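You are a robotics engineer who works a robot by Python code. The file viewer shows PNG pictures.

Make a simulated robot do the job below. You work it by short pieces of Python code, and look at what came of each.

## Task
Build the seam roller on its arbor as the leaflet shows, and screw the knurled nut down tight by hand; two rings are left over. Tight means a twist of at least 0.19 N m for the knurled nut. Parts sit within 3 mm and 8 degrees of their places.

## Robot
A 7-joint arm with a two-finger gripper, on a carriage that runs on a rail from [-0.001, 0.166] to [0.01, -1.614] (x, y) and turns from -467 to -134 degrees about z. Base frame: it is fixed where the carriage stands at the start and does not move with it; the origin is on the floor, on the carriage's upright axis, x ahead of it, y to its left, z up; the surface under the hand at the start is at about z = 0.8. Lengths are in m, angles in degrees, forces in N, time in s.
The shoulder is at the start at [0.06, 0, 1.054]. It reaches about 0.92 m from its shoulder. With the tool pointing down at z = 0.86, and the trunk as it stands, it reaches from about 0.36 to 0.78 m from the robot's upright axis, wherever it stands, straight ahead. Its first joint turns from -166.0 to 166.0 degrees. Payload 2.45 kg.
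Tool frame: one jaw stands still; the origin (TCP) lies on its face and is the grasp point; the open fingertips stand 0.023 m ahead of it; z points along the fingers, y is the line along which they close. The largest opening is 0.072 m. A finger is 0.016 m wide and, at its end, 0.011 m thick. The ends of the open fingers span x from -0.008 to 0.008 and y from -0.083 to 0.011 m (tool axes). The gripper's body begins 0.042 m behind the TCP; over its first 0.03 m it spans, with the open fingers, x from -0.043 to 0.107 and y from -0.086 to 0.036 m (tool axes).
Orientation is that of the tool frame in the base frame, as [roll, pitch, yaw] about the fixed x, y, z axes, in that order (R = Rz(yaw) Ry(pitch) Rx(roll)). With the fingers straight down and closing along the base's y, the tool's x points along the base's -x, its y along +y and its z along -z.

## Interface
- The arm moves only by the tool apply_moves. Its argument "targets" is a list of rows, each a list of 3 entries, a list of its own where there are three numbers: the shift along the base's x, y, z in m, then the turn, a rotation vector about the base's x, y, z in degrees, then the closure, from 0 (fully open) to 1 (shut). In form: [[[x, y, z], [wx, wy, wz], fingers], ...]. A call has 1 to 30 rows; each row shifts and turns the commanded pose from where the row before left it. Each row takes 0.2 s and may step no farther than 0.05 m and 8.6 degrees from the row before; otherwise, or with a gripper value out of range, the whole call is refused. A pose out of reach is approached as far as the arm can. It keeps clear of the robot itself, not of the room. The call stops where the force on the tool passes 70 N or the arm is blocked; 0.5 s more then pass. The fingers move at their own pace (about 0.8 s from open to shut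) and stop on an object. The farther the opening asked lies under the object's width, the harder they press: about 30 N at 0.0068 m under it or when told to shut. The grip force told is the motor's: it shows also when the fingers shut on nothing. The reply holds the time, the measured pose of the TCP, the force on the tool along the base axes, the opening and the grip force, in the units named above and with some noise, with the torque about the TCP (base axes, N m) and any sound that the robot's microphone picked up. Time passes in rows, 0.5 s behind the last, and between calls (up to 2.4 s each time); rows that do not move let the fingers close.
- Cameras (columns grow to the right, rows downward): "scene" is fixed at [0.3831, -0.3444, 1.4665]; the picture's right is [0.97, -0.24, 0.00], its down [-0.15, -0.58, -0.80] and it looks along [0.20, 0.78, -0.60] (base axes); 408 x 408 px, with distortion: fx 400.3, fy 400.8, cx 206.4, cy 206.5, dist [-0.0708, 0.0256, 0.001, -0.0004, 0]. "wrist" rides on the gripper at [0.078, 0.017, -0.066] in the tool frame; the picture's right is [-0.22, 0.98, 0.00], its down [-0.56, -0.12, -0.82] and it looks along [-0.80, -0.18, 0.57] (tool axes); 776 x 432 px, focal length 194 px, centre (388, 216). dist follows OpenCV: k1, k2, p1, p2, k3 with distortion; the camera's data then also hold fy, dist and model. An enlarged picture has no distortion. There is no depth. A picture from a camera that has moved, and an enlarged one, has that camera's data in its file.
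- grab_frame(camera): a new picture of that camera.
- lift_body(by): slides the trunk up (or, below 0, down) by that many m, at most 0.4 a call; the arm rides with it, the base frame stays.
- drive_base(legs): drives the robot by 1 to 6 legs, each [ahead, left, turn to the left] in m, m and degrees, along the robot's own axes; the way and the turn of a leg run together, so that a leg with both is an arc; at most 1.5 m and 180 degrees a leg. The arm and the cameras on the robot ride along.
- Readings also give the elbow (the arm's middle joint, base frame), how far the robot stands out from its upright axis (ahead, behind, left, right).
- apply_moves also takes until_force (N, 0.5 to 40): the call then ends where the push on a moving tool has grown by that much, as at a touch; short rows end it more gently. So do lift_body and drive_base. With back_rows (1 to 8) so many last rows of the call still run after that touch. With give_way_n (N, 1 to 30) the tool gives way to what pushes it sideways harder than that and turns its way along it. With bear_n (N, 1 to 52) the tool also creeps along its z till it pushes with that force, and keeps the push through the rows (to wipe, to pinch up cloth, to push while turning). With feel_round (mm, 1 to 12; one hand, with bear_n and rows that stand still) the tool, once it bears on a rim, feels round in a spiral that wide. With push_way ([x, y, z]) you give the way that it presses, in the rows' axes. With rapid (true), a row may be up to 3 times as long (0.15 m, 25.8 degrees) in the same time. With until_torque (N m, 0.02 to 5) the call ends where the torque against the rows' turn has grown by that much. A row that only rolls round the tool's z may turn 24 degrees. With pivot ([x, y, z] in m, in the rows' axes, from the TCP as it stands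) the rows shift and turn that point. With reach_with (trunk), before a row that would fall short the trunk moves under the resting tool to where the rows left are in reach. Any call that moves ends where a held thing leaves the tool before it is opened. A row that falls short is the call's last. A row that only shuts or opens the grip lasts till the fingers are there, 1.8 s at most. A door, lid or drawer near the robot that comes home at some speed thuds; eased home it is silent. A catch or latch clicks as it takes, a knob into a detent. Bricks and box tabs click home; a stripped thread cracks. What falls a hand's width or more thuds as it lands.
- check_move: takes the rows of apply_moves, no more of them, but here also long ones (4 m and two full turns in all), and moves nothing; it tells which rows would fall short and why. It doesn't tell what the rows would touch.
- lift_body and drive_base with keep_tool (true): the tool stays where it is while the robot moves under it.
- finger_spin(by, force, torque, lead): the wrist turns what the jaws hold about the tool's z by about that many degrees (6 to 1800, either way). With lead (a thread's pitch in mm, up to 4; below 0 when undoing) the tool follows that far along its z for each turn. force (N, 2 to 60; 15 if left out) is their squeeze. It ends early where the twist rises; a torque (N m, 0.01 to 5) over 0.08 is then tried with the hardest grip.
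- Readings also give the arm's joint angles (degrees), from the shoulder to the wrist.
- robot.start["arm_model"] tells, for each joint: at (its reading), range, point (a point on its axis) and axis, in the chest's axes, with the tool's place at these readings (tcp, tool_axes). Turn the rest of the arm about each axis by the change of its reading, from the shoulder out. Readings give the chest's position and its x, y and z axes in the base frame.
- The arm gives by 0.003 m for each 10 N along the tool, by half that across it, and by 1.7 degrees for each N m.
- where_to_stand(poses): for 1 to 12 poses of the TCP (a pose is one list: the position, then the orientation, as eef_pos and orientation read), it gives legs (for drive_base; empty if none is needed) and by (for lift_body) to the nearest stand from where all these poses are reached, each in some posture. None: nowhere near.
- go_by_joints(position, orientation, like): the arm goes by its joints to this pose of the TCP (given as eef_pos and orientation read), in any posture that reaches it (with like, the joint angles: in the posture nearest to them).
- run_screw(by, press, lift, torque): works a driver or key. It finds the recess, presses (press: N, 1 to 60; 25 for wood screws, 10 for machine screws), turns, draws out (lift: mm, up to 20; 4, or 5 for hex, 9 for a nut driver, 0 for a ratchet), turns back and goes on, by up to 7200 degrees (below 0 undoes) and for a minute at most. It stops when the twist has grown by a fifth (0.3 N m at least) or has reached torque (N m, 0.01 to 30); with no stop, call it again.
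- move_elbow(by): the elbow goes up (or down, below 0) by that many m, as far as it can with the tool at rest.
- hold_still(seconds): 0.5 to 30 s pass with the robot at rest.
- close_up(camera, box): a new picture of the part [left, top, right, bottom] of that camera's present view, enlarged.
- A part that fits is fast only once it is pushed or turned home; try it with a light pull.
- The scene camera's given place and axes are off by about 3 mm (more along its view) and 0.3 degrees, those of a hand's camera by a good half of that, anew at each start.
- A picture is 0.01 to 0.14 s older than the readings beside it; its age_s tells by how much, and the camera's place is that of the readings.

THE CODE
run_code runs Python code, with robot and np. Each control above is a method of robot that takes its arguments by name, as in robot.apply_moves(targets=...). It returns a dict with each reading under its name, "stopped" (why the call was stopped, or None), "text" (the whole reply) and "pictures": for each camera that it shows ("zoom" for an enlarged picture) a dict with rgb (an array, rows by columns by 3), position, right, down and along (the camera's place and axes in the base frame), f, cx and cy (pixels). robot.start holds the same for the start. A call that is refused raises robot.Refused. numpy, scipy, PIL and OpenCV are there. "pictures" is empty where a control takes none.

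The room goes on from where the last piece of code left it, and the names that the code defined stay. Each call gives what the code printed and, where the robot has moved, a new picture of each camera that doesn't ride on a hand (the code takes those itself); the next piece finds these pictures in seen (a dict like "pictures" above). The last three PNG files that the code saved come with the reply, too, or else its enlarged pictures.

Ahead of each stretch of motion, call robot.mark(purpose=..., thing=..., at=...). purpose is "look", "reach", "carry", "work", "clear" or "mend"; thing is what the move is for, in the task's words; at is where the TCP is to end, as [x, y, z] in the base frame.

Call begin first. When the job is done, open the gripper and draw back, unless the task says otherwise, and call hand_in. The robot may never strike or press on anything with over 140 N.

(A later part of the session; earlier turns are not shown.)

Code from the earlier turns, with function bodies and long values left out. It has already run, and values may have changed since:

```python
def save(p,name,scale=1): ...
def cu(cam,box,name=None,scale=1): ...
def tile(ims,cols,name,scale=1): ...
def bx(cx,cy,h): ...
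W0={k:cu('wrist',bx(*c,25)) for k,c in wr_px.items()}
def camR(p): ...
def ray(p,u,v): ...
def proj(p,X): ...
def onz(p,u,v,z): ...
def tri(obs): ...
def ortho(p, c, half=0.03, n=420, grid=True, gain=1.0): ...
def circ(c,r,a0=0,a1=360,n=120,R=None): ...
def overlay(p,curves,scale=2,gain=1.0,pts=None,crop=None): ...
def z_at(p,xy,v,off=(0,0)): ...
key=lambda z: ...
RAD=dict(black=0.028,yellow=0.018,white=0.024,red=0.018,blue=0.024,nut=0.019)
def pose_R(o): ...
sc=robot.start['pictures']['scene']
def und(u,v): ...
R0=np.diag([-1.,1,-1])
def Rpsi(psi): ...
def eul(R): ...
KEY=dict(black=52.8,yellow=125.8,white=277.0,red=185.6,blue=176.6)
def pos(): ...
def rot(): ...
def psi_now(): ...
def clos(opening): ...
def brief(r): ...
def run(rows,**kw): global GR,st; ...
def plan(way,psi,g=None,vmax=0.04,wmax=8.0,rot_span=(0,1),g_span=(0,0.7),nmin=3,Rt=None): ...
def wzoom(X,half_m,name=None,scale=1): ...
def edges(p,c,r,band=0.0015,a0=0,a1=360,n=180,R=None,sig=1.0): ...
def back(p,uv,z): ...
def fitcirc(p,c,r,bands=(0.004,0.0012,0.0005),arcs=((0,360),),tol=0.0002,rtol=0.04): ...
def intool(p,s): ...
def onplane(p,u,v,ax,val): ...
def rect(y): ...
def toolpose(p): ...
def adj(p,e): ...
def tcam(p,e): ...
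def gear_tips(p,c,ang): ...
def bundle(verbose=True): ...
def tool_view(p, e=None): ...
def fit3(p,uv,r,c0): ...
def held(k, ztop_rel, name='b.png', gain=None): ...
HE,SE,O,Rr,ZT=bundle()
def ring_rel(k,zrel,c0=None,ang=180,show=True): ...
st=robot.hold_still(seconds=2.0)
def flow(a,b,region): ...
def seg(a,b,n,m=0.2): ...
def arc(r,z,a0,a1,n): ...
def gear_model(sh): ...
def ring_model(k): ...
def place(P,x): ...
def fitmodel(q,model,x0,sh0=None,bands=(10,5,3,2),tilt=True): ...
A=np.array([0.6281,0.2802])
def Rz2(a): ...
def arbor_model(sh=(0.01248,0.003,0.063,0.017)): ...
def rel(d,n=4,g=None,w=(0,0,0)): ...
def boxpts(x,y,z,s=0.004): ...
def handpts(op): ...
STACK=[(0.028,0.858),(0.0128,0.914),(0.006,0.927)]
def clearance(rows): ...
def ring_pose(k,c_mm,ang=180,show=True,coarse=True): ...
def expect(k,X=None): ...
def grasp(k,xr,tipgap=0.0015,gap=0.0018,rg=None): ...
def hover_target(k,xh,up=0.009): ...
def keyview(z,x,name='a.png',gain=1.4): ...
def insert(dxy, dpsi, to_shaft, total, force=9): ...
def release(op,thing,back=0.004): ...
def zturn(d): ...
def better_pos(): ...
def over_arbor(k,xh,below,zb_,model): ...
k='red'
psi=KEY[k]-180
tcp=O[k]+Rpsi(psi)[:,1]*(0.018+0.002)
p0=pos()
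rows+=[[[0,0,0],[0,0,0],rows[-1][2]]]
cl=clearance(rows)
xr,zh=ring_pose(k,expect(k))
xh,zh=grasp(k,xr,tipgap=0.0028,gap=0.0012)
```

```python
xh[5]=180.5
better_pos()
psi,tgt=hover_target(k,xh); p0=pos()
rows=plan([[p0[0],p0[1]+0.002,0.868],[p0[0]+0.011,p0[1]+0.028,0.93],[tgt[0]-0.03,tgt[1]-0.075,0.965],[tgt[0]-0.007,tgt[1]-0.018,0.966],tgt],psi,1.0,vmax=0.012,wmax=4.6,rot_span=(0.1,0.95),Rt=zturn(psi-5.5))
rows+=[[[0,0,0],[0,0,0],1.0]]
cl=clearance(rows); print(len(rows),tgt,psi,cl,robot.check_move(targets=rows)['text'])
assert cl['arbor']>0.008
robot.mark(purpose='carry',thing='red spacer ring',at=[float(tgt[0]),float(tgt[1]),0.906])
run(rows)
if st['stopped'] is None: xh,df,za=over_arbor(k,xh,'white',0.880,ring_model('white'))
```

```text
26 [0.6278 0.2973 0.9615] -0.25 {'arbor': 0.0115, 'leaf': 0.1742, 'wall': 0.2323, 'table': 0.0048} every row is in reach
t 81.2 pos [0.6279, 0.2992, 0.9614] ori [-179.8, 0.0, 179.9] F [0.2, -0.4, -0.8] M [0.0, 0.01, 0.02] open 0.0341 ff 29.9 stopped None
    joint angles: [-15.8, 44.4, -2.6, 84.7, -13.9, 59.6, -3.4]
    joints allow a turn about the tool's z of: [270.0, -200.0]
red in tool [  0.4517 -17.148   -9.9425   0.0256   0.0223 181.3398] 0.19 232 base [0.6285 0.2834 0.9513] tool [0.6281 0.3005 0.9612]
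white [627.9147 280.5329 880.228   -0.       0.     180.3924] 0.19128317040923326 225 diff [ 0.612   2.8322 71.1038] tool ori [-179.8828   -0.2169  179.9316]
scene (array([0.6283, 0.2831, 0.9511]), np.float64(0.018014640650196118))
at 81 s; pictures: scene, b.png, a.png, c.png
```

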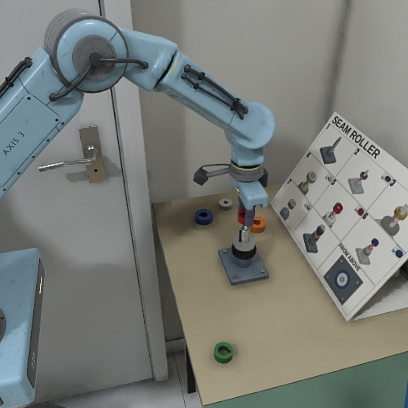

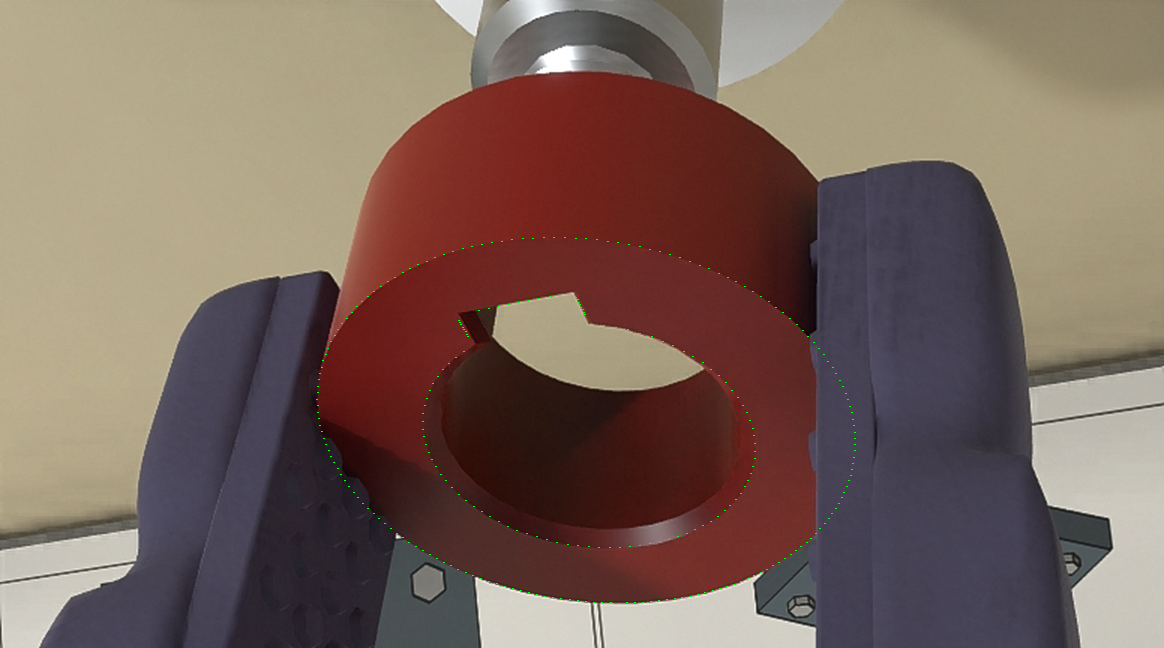

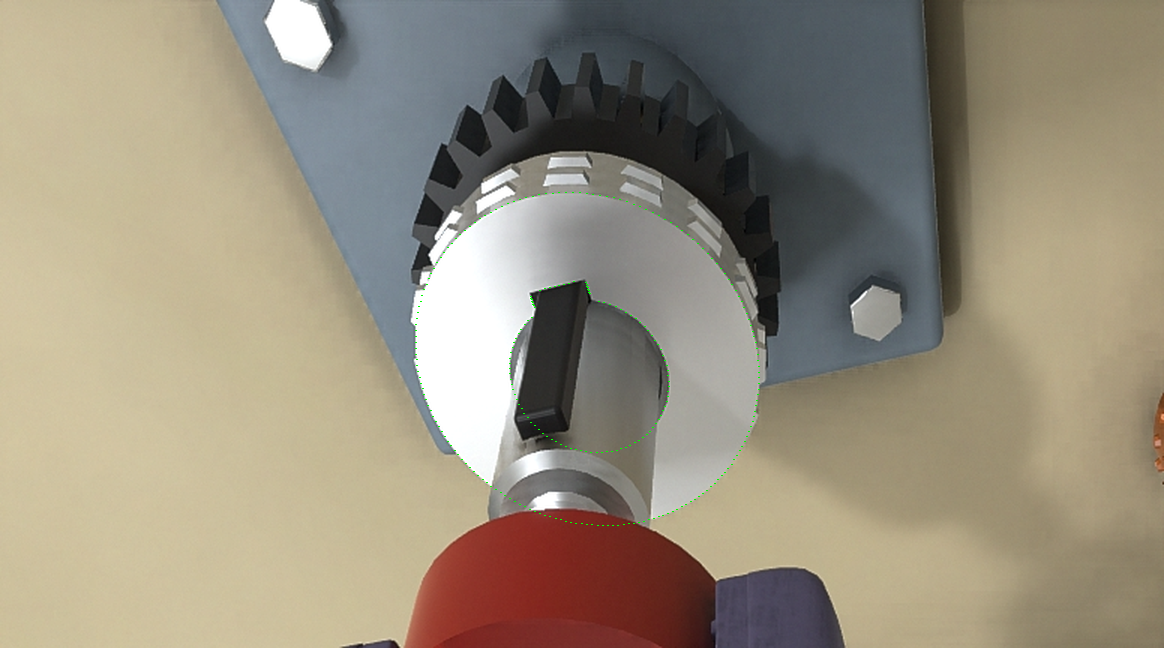

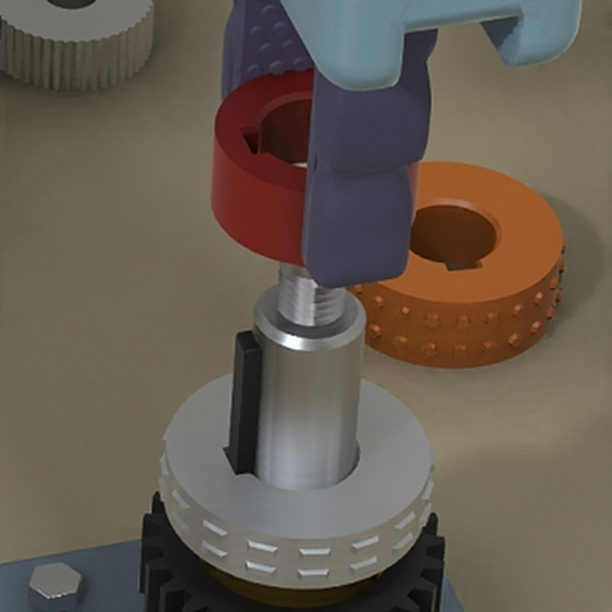

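```python
run([[[-0.0002,-0.001,-0.002],[0,0,0],1],[[-0.0002,-0.0012,-0.005],[0,0,0],1],[[0,-0.0004,-0.006],[0,0,0],1],[[0,0,-0.004],[0,0,0],1],[[0,0,-0.002],[0,0,0],1]])
xh,df,za=over_arbor(k,xh,'white',0.880,ring_model('white'))
```

```text
t 82.5 pos [0.6265, 0.2965, 0.9423] ori [-179.8, 0.0, 179.9] F [-0.9, 0.8, 0.0] M [0.02, 0.05, 0.0] open 0.0341 ff 29.7 stopped None
    joint angles: [-15.4, 45.9, -2.5, 85.6, -13.0, 56.7, -2.9]
    joints allow a turn about the tool's z of: [270.0, -200.0]
red in tool [  0.4208 -17.1441  -9.91     0.0447   0.0737 180.2843] 0.19 234 base [0.6285 0.2795 0.9307] tool [0.6281 0.2967 0.9406]
white [627.8585 280.46   879.3857  -0.       0.     180.2982] 0.1849814232888245 199 diff [ 0.6314 -0.9645 51.3506] tool ori [-179.7613   -0.2176  179.923 ]
scene (array([0.6278, 0.2794, 0.9314]), np.float64(0.01761704679471677))
at 83 s; pictures: scene, b.png, a.png, c.png
```

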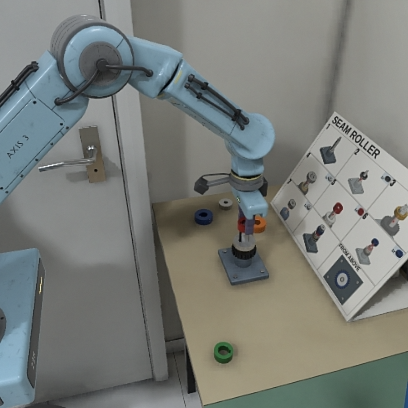

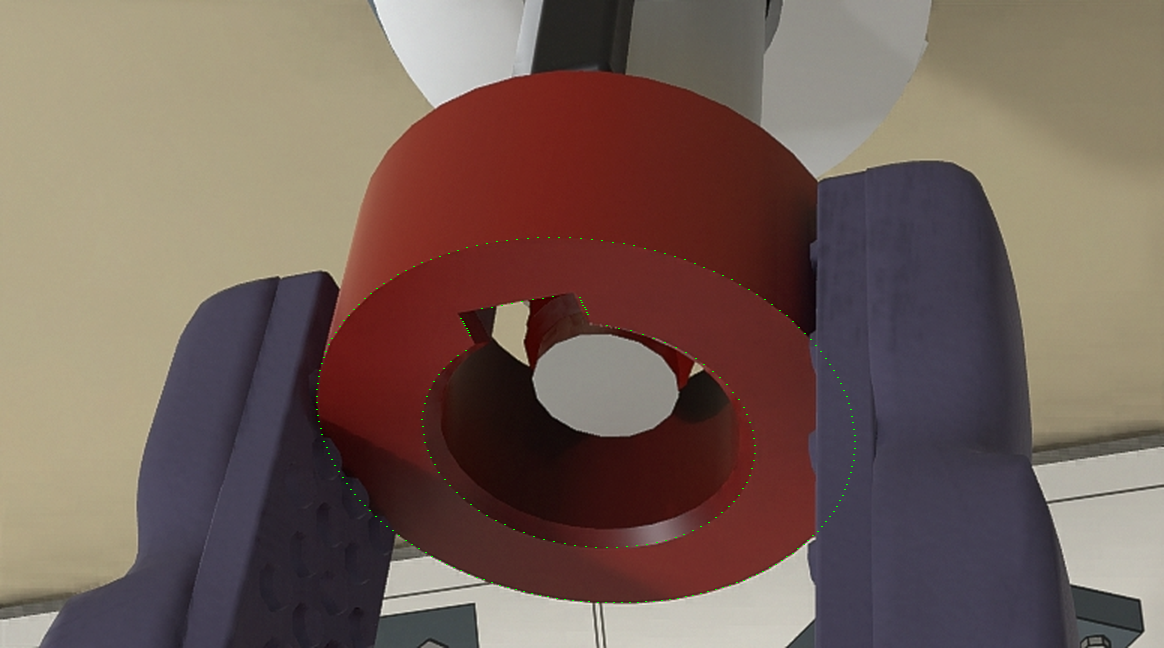

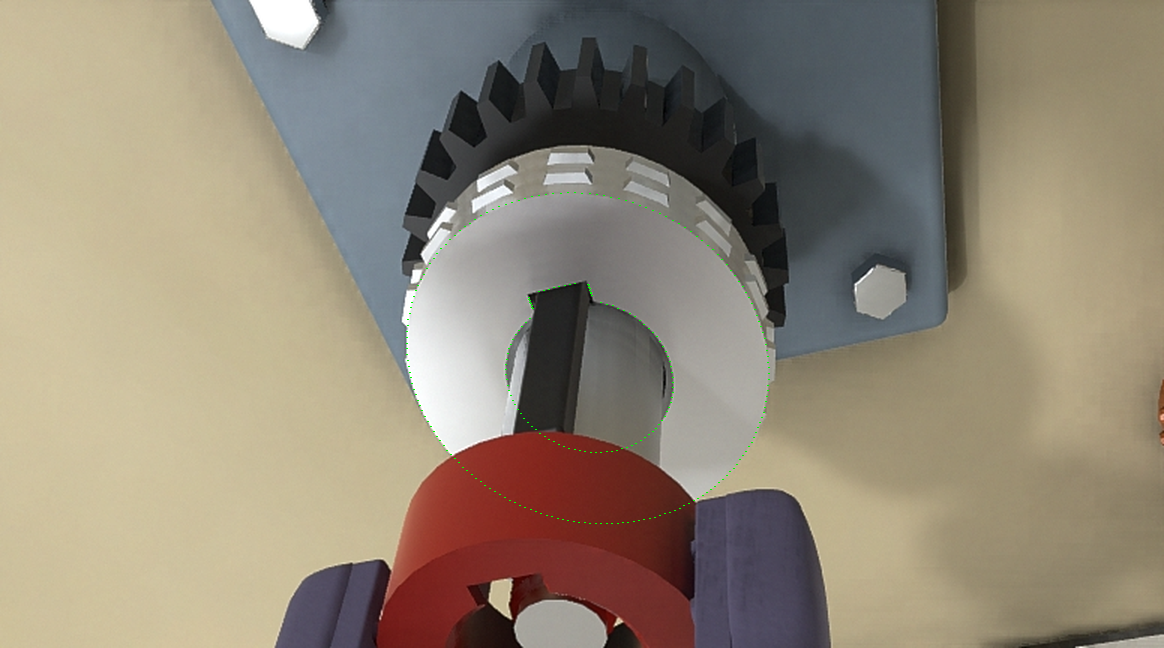

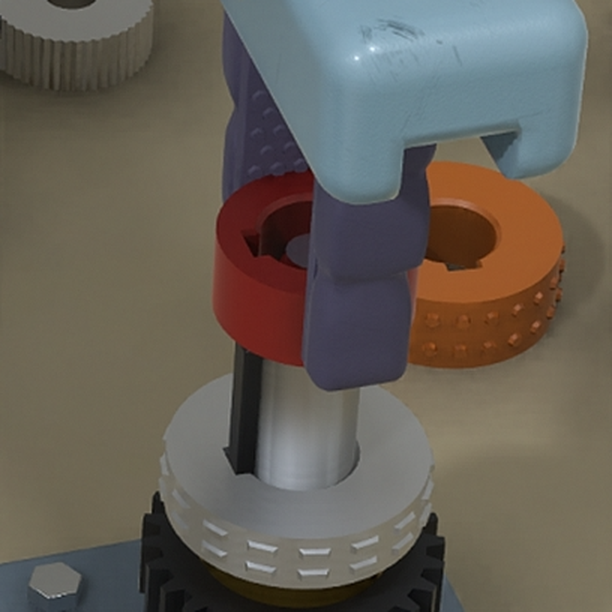

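```python
rows=[[[-0.0001,0.0005,-0.0008],[0,0,0],1],[[-0.0001,0.0002,-0.0015],[0,0,0],1]]+[[[0,0,-0.002],[0,0,0],1]]*4+[[[0,0,-0.0045],[0,0,0],1]]*5+[[[0,0,-0.0025],[0,0,0],1],[[0,0,-0.0015],[0,0,0],1]]
print(sum(r[0][2] for r in rows))
run(rows,until_force=9)
zh=cu('wrist',[245,110,450,285]); overlay(zh,[],1.6,1.4).save('b.png')
print(fitmodel(tool_view(zh),ring_model(k),xh,bands=(5,3,2)))
zs1=cu('scene',bx(245,240,30),'a.png',2)
```

```text
-0.0368
t 85.4 pos [0.6284, 0.2959, 0.9072] ori [-179.8, 0.0, 179.9] F [-0.6, 0.0, 7.5] M [-0.01, 0.07, 0.01] open 0.0341 ff 29.7 stopped None
    joint angles: [-15.3, 49.0, -2.2, 86.5, -11.5, 51.9, -1.4]
    joints allow a turn about the tool's z of: [270.0, -200.0]
(array([  0.457 , -17.2342, -10.1405,   0.1038,   0.2824, 181.7274]), 0.19120733211108665, 194)
at 85 s; pictures: scene, b.png, a.png
```

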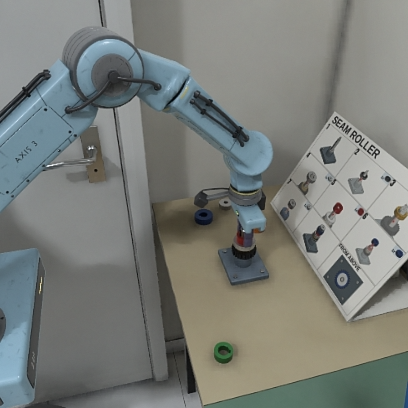

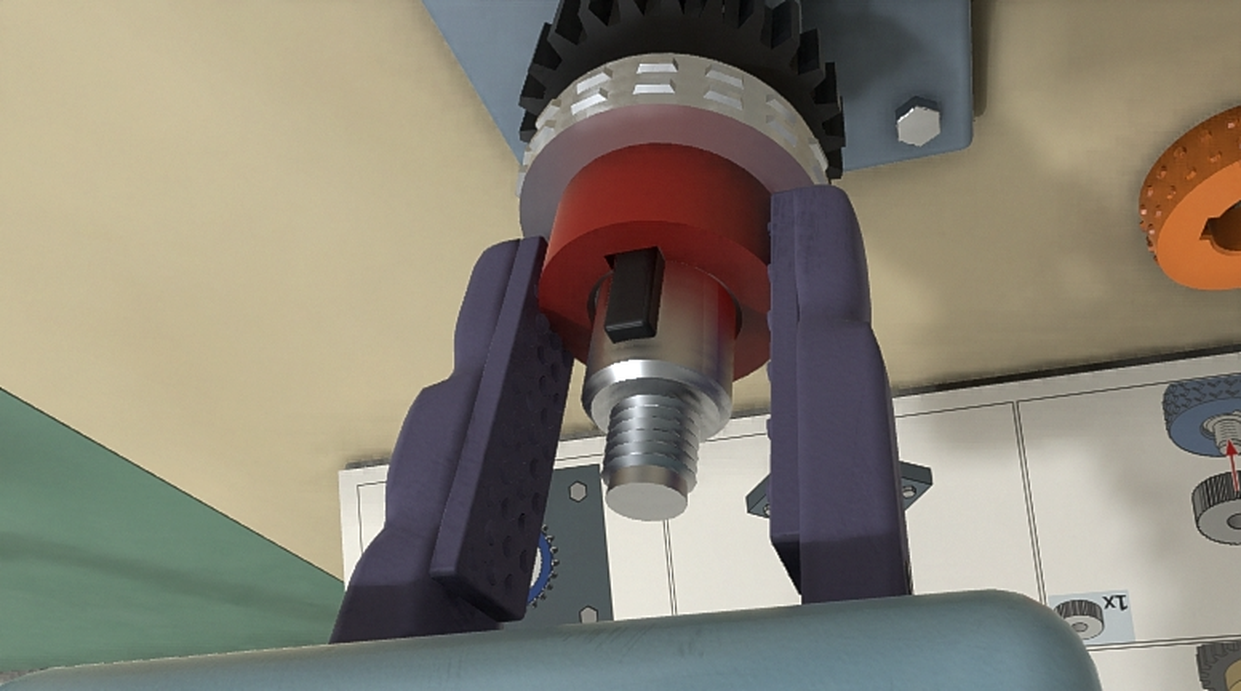

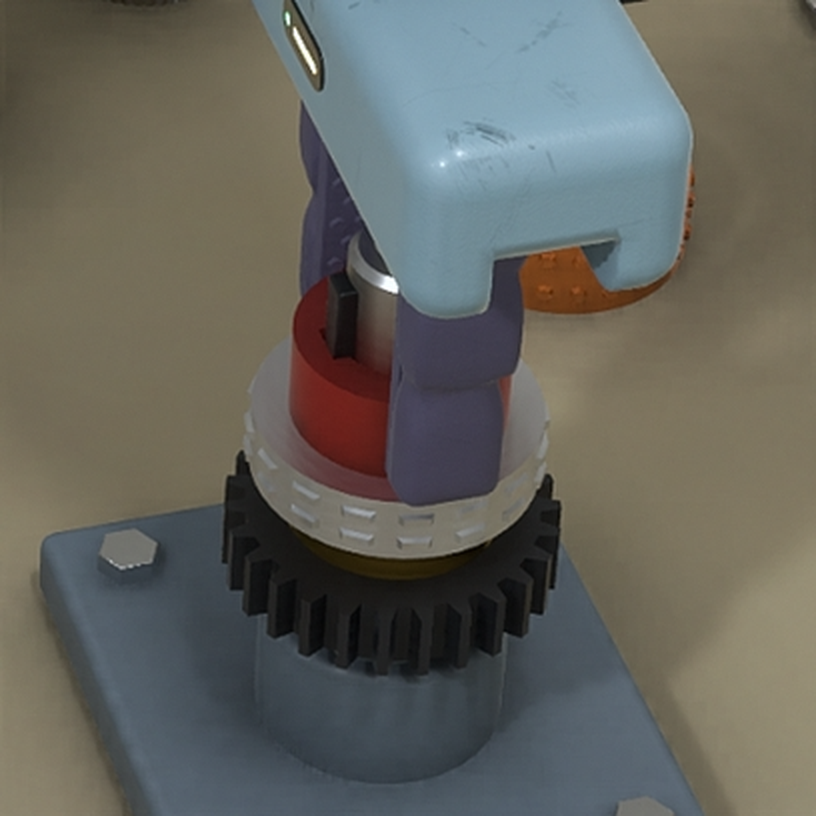

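```python
w0=dict(W0['black']); w0.update(f=193.5,cx=388,cy=216)
def hline(p,u,v):
    o,d=ray(p,u,v); return o[:2],d[:2]/np.linalg.norm(d[:2])
for (a,b) in (((345,20),(600,302)),((332,100),(670,402))):
    o1,d1=hline(adj(sc,SE),*und(*a)); o2,d2=hline(adj(w0,HE),*b); s=np.linalg.solve(np.c_[d1,-d2],o2-o1); print('corner',o1+d1*s[0])
print('table edge',onz(adj(w0,HE),598,2,0.8),onz(adj(w0,HE),560,110,0.8))
zw_=cu('scene',bx(235,165,60)); q=adj(zw_,SE); t=pos()
overlay(q,[circ(t+[0,0,h],0.045) for h in(0.11,0.18,0.22)],2).save('a.png')
cu('scene',bx(190,205,60),'b.png',2)
# thread pitch
q=tool_view(zh); 
zth=cu('wrist',[320,190,385,255]); q=tool_view(zth); c=np.array([0.0004,-0.0172,-0.0101])
overlay(q,[circ(c+[0,0,0.0175],0.0085),circ(c+[0,0,0.0305],0.005)]+[circ(c+[0,0,0.0185+0.00175*i],0.006,100,240,30) for i in range(6)],1.6,1.2).save('c.png')
```

```text
corner [1.0045 0.6402]
corner [1.0323 0.6769]
table edge [0.5385 0.5762 0.8   ] [0.7225 0.6014 0.8   ]
at 85 s; pictures: a.png, b.png, c.png
```

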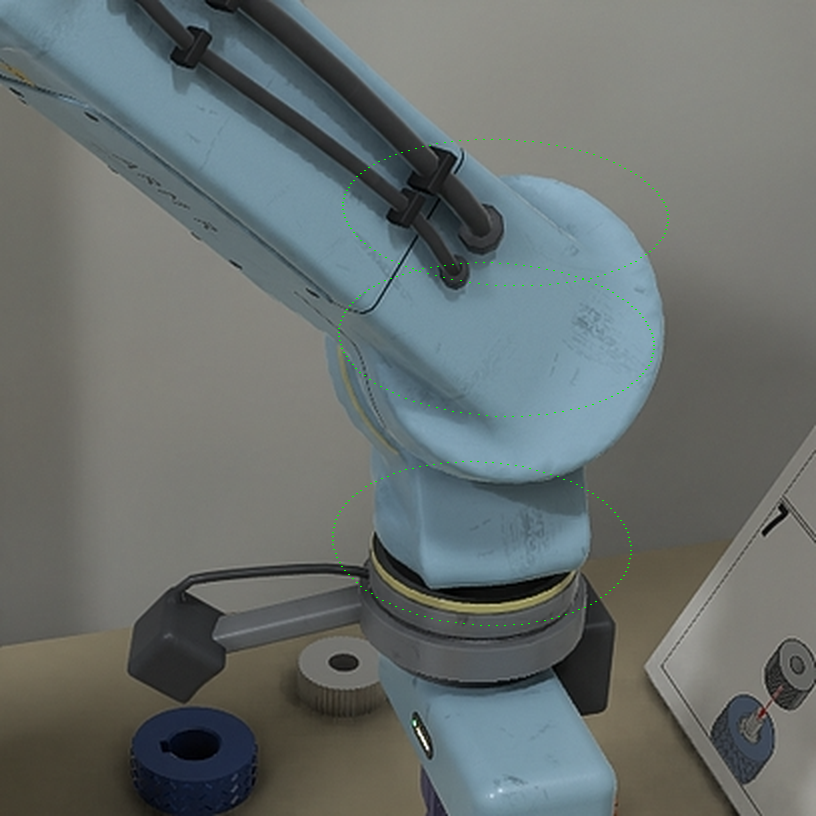

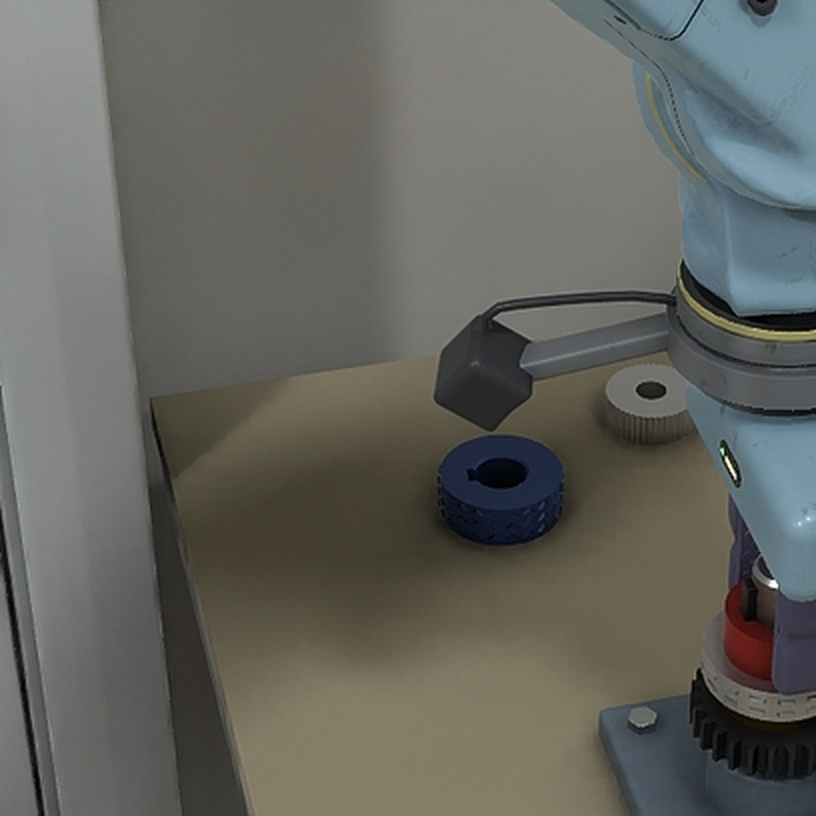

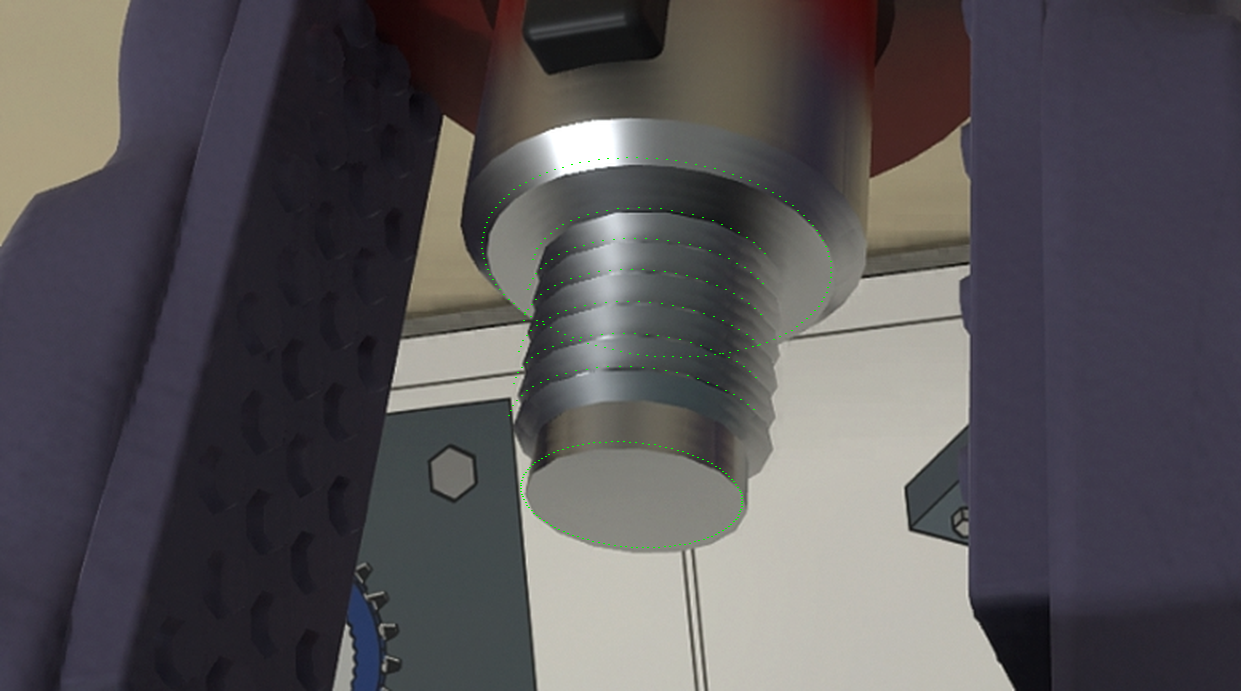

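```python
y=rot()[:,1].copy(); y[2]=0
robot.mark(purpose='clear',thing='red spacer ring',at=[0.628,0.301,0.962])
run([[[0,0,0.0015],[0,0,0],clos(0.045)],[[0,0,0],[0,0,0],clos(0.06)],[y*0.002+[0,0,0.001],[0,0,0],clos(0.06)],[y*0.002+[0,0,0.002],[0,0,0],clos(0.06)]])
STACK.append((0.018,0.896))
better_pos()
k='blue'; psi=KEY[k]-180; tcp=O[k]+Rpsi(psi)[:,1]*(0.025+0.002); tcp[2]=0.853
p0=pos()
rows=plan([[p0[0],p0[1],0.938],[p0[0]-0.002,p0[1]+0.012,0.963],[p0[0]-0.018,p0[1]+0.075,0.967],[tcp[0]+0.012,tcp[1]-0.05,0.945],[tcp[0]+0.001,tcp[1]-0.003,0.89],tcp],psi,clos(0.06),vmax=0.022,rot_span=(0.22,0.88),Rt=zturn(psi+0.15))
rows+=[[[0,0,0],[0,0,0],rows[-1][2]]]
cl=clearance(rows); print(len(rows),cl,robot.check_move(targets=rows)['text'])
assert cl['arbor']>0.001 and cl['leaf']>0.01
robot.mark(purpose='reach',thing='blue wheel',at=[float(tcp[0]),float(tcp[1]),0.826])
run(rows)
xr,zh=ring_pose(k,expect(k))
save(robot.grab_frame(camera='wrist')['pictures']['wrist'],'a.png',1.6)
```

```text
t 86.8 pos [0.6266, 0.3024, 0.9105] ori [-179.8, 0.0, 179.9] F [0.8, 0.3, 0.2] M [0.01, -0.03, -0.01] open 0.0599 ff 0.0 stopped None
    joint angles: [-15.8, 48.6, -2.3, 86.6, -11.6, 52.4, -1.0]
    joints allow a turn about the tool's z of: [270.0, -200.0]
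19 {'arbor': 0.0031, 'leaf': 0.1677, 'wall': 0.0291, 'table': 0.03} every row is in reach
t 90.8 pos [0.584, 0.4982, 0.8519] ori [-179.8, 0.1, 176.6] F [0.1, -0.5, -0.2] M [-0.01, -0.03, 0.01] open 0.0599 ff 0.2 stopped None
    joint angles: [-35.0, 58.8, -3.5, 75.4, -10.4, 53.7, 19.8]
    joints allow a turn about the tool's z of: [240.0, -220.0]
blue in tool [ -0.7115 -28.0134 -33.7278   0.2318   0.0278 181.1823] 0.19 267 base [0.5809 0.4705 0.8172] tool [0.5834 0.4985 0.8508]
at 91 s; pictures: scene, b.png, a.png
```

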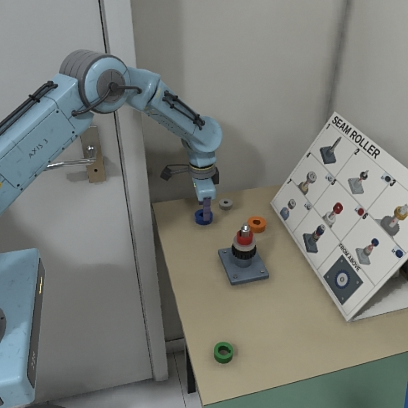

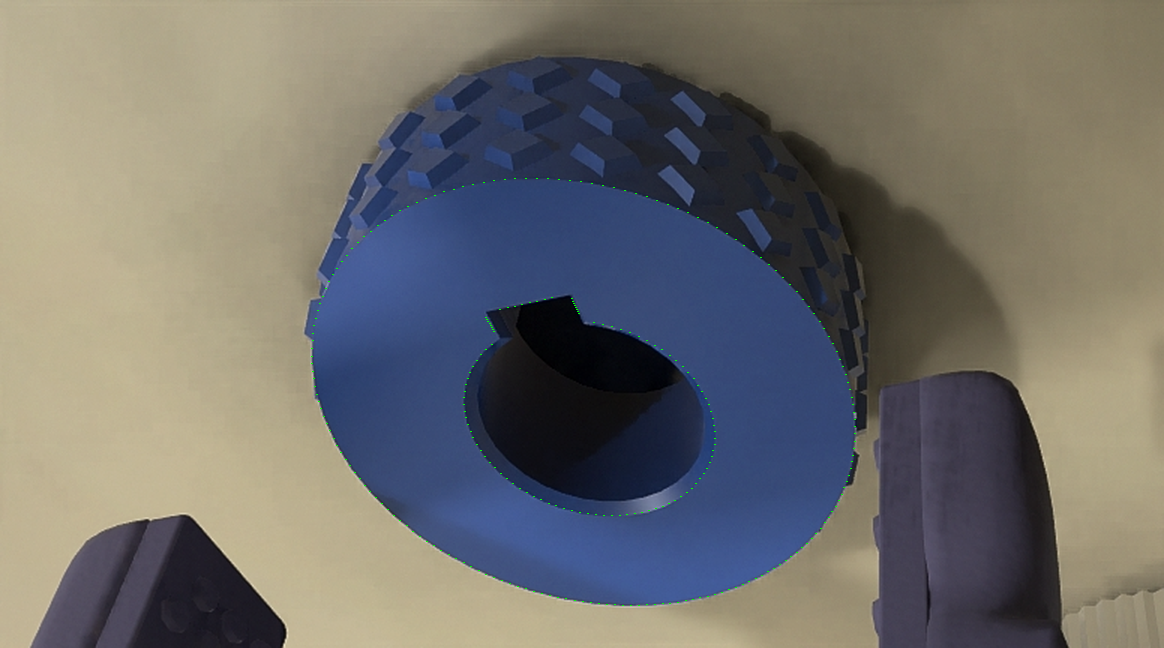

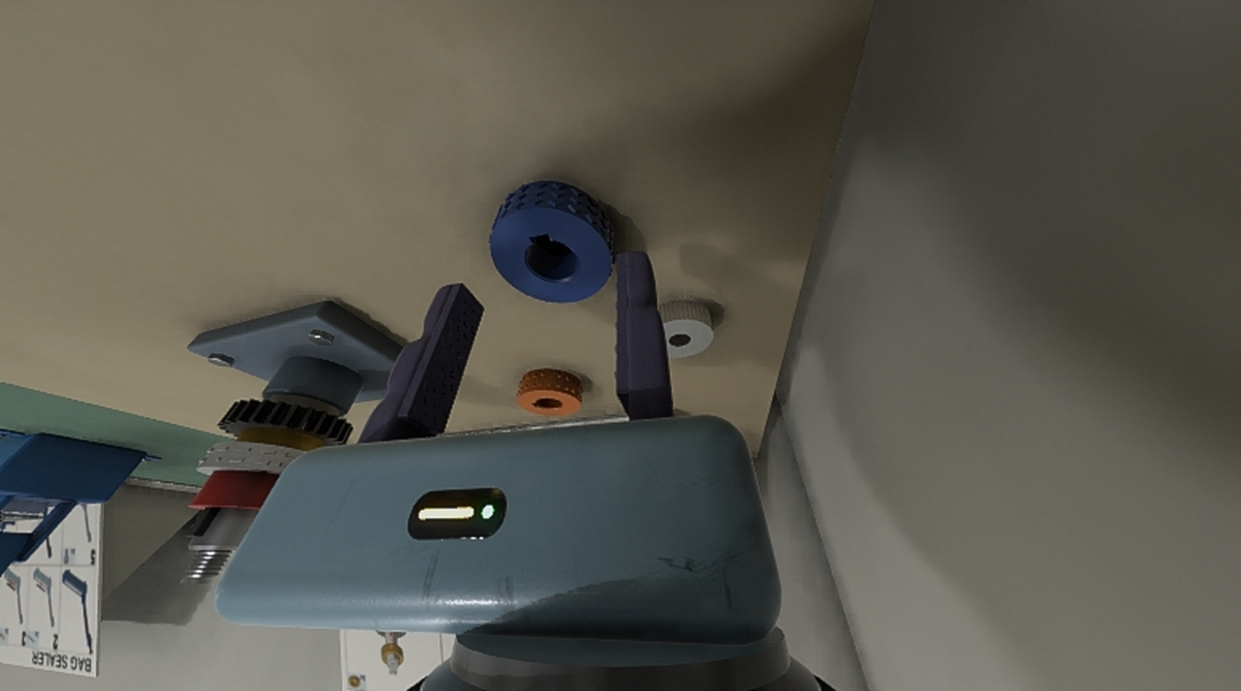

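```python
w5=robot.grab_frame(camera='wrist')['pictures']['wrist']
for (a,b) in (((345,20),(866/1.6,670/1.6)),((332,100),(805/1.6,490/1.6))):
    o1,d1=hline(adj(sc,SE),*und(*a)); o2,d2=hline(adj(w5,HE),*b); s=np.linalg.solve(np.c_[d1,-d2],o2-o1); print('corner',o1+d1*s[0])
print('table edge',onz(adj(w5,HE),875/1.6,2,0.8),onz(adj(w5,HE),800/1.6,300/1.6,0.8))
xr[5]=180.3
xh,zh=grasp(k,xr,tipgap=0.0035,gap=0.0016,rg=0.025)
keyview(zh,xh,gain=2.2)
```

```text
corner [1.003  0.6378]
corner [1.0051 0.634 ]
table edge [0.5395 0.5784 0.8   ] [0.6534 0.5801 0.8   ]
shift [-0.0008 -0.0014 -0.0252]
t 93.0 pos [0.5821, 0.4965, 0.8267] ori [-179.8, 0.1, 176.6] F [0.9, -0.2, -0.1] M [0.02, 0.04, -0.03] open 0.0483 ff 29.8 stopped None
    joint angles: [-34.8, 61.1, -3.3, 75.4, -9.5, 50.9, 20.4]
    joints allow a turn about the tool's z of: [210.0, -220.0]
blue in tool [ -0.1613 -24.453   -8.4889   0.2034   0.0307 180.489 ] 0.18 261 base [0.5812 0.473  0.8183] tool [0.5828 0.4974 0.8267]
at 93 s; pictures: scene, b.png, a.png
```

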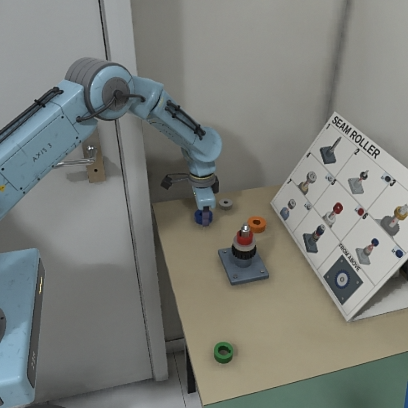

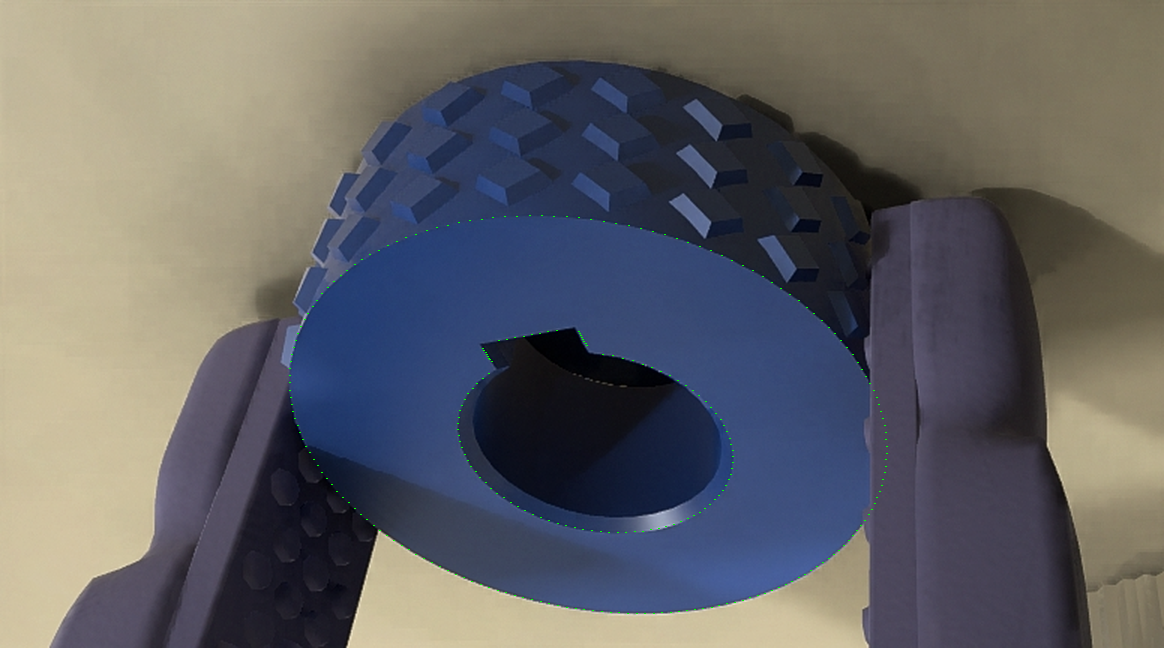

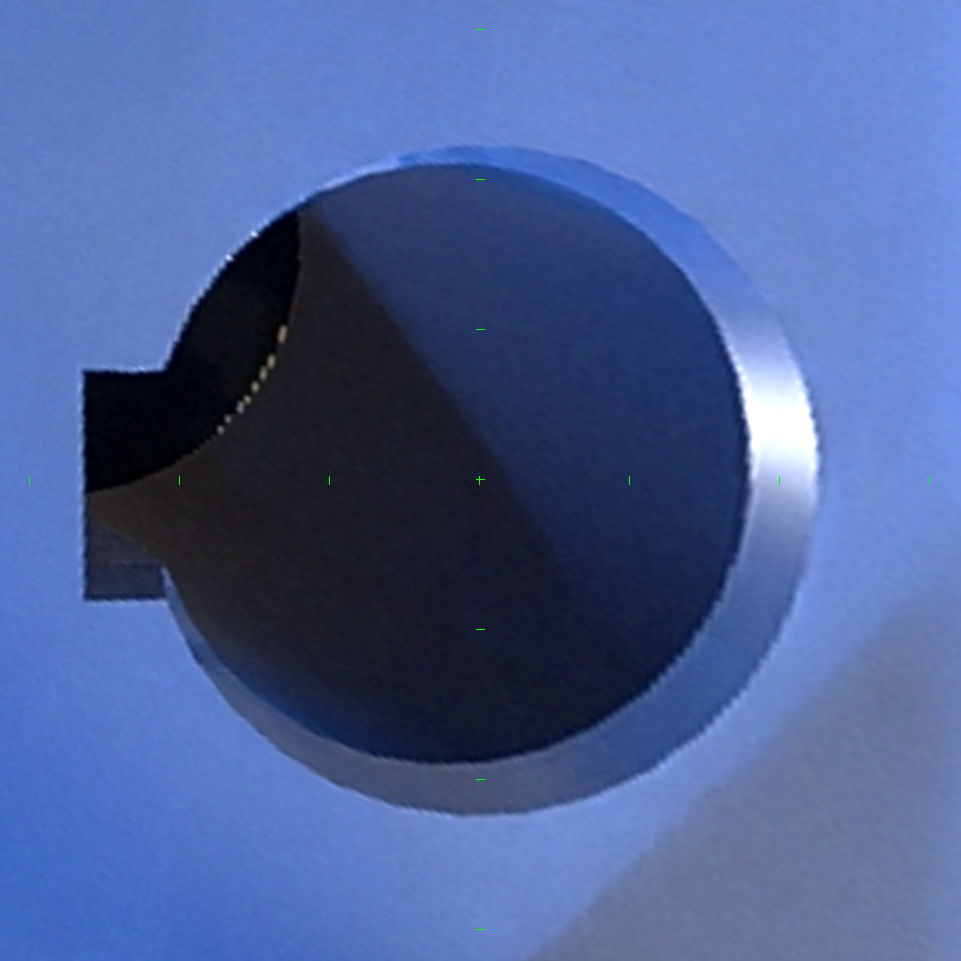

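```python
xh[5]=180.5
better_pos()
psi,tgt=hover_target(k,xh); p0=pos()
rows=plan([[p0[0],p0[1]-0.002,0.868],[p0[0]+0.009,p0[1]-0.038,0.93],[tgt[0]-0.022,tgt[1]+0.095,0.966],[tgt[0]-0.005,tgt[1]+0.02,0.967],tgt],psi,1.0,vmax=0.0125,wmax=4.6,rot_span=(0.1,0.95),Rt=zturn(psi+3.45))
rows+=[[[0,0,0],[0,0,0],1.0]]
cl=clearance(rows); print(len(rows),tgt,psi,cl,robot.check_move(targets=rows)['text'])
assert cl['arbor']>0.008
robot.mark(purpose='carry',thing='blue wheel',at=[float(tgt[0]),float(tgt[1]),0.9225])
run(rows)
if st['stopped'] is None: xh,df,za=over_arbor(k,xh,'white',0.880,ring_model('white'))
```

```text
28 [0.6284 0.3047 0.9621] -0.25 {'arbor': 0.0129, 'leaf': 0.1648, 'wall': 0.0298, 'table': 0.005} every row is in reach
t 98.7 pos [0.6281, 0.3017, 0.9618] ori [180.0, -0.1, 179.6] F [0.0, 0.7, -3.7] M [0.07, 0.01, 0.04] open 0.0483 ff 29.7 stopped None
    joint angles: [-15.9, 44.5, -2.5, 84.2, -13.8, 60.1, -3.2]
    joints allow a turn about the tool's z of: [270.0, -200.0]
blue in tool [ -0.1435 -24.4597  -8.5113   0.1693   0.0151 180.8418] 0.18 254 base [0.6287 0.2779 0.9536] tool [0.6291 0.3024 0.9621]
white [624.9942 281.1484 883.5169  -0.       0.     179.4989] 0.4562669337943289 139 diff [ 3.7399 -3.2218 70.0923] tool ori [-179.9901   -0.212   179.656 ]
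scene (array([0.63  , 0.2826, 0.9501]), np.float64(0.024153182943540307))
at 99 s; pictures: scene, b.png, a.png, c.png
```

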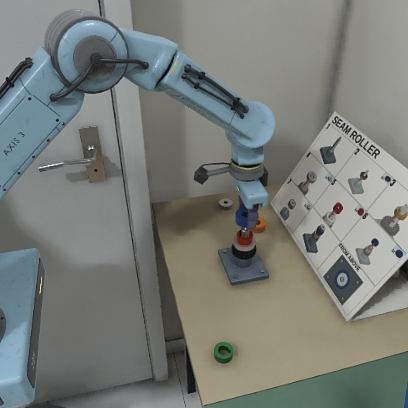

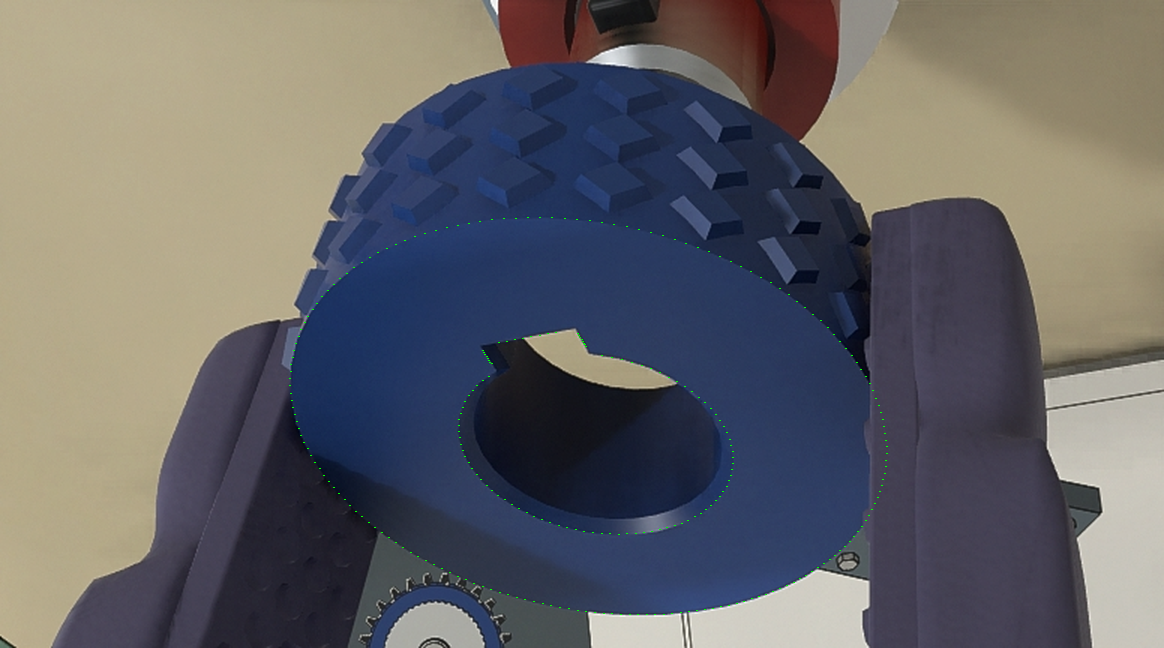

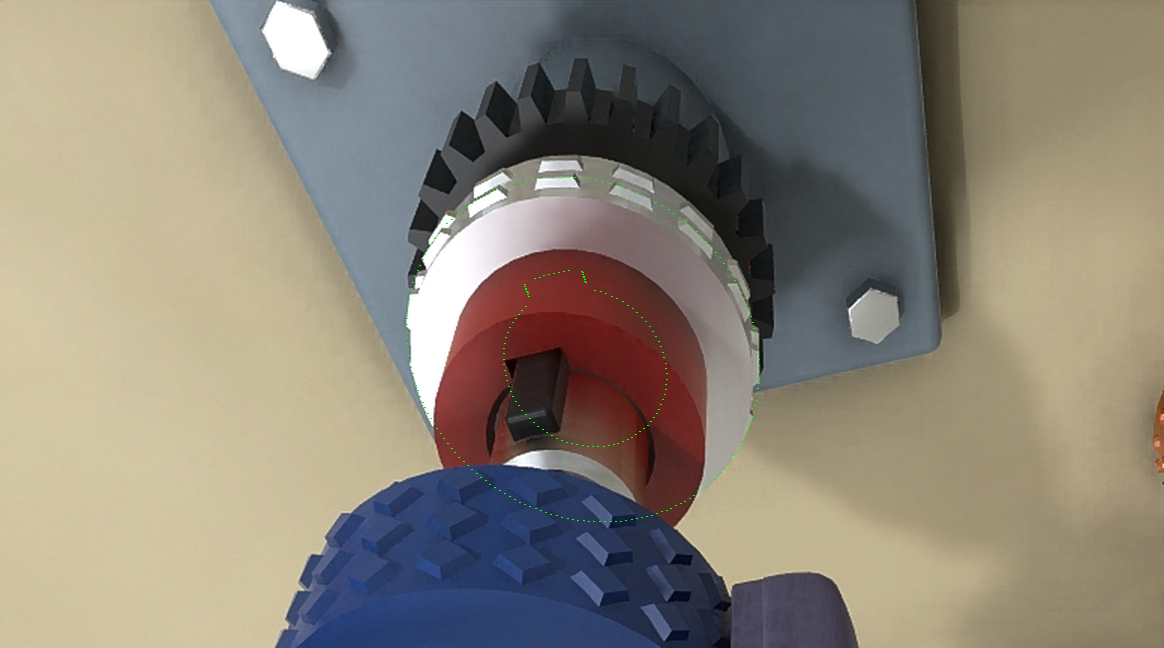

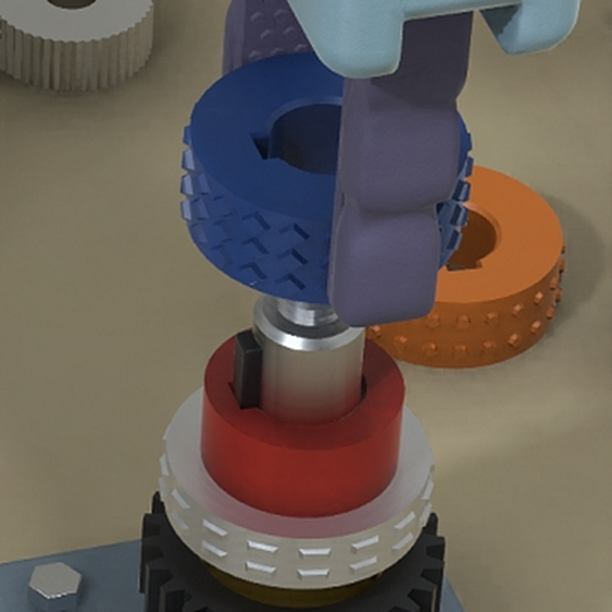

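```python
def over2(k,xh,below,zb_):
    xh,zh=ring_pose(k,xh,xh[5],coarse=False)
    za=wzoom([*A,zb_],0.035); t,R=toolpose(za); q=adj(za,HE)
    c,r,uv,sd=fitcirc(q,[*A,zb_],RAD[below],bands=(0.002,0.001,0.0005),arcs=((40,280),),rtol=0.015,tol=0.0001)
    c3,sd=fit3(q,uv,RAD[below]*0.9992,c); g=t+R@R0@(xh[:3]*1e-3)
    print(below,c3,len(uv),round(sd,3),'diff',(g-c3)*1e3)
    overlay(q,[circ(c3,RAD[below])],1.5,1.5,pts=uv).save('a.png')
    zs1=cu('scene',bx(245,228,25),'c.png',1.5); print('scene',fitcirc(adj(zs1,SE),[g[0],g[1],zb_+g[2]-c3[2]],Rr[k],bands=(0.002,0.001,0.0005),rtol=0.015)[:2])
    return xh,(g-c3)*1e3
xh,df=over2(k,xh,'red',0.896)
```

```text
blue in tool [ -0.1462 -24.4564  -8.5083   0.1746   0.0124 180.8154] 0.18 257 base [0.6287 0.2779 0.9536] tool [0.6291 0.3024 0.9621]
red [0.6282 0.279  0.8961] 145 0.033 diff [ 0.5475 -1.1196 57.5138]
scene (array([0.6283, 0.2784, 0.9535]), np.float64(0.023984980779338104))
at 99 s; pictures: b.png, a.png, c.png
```

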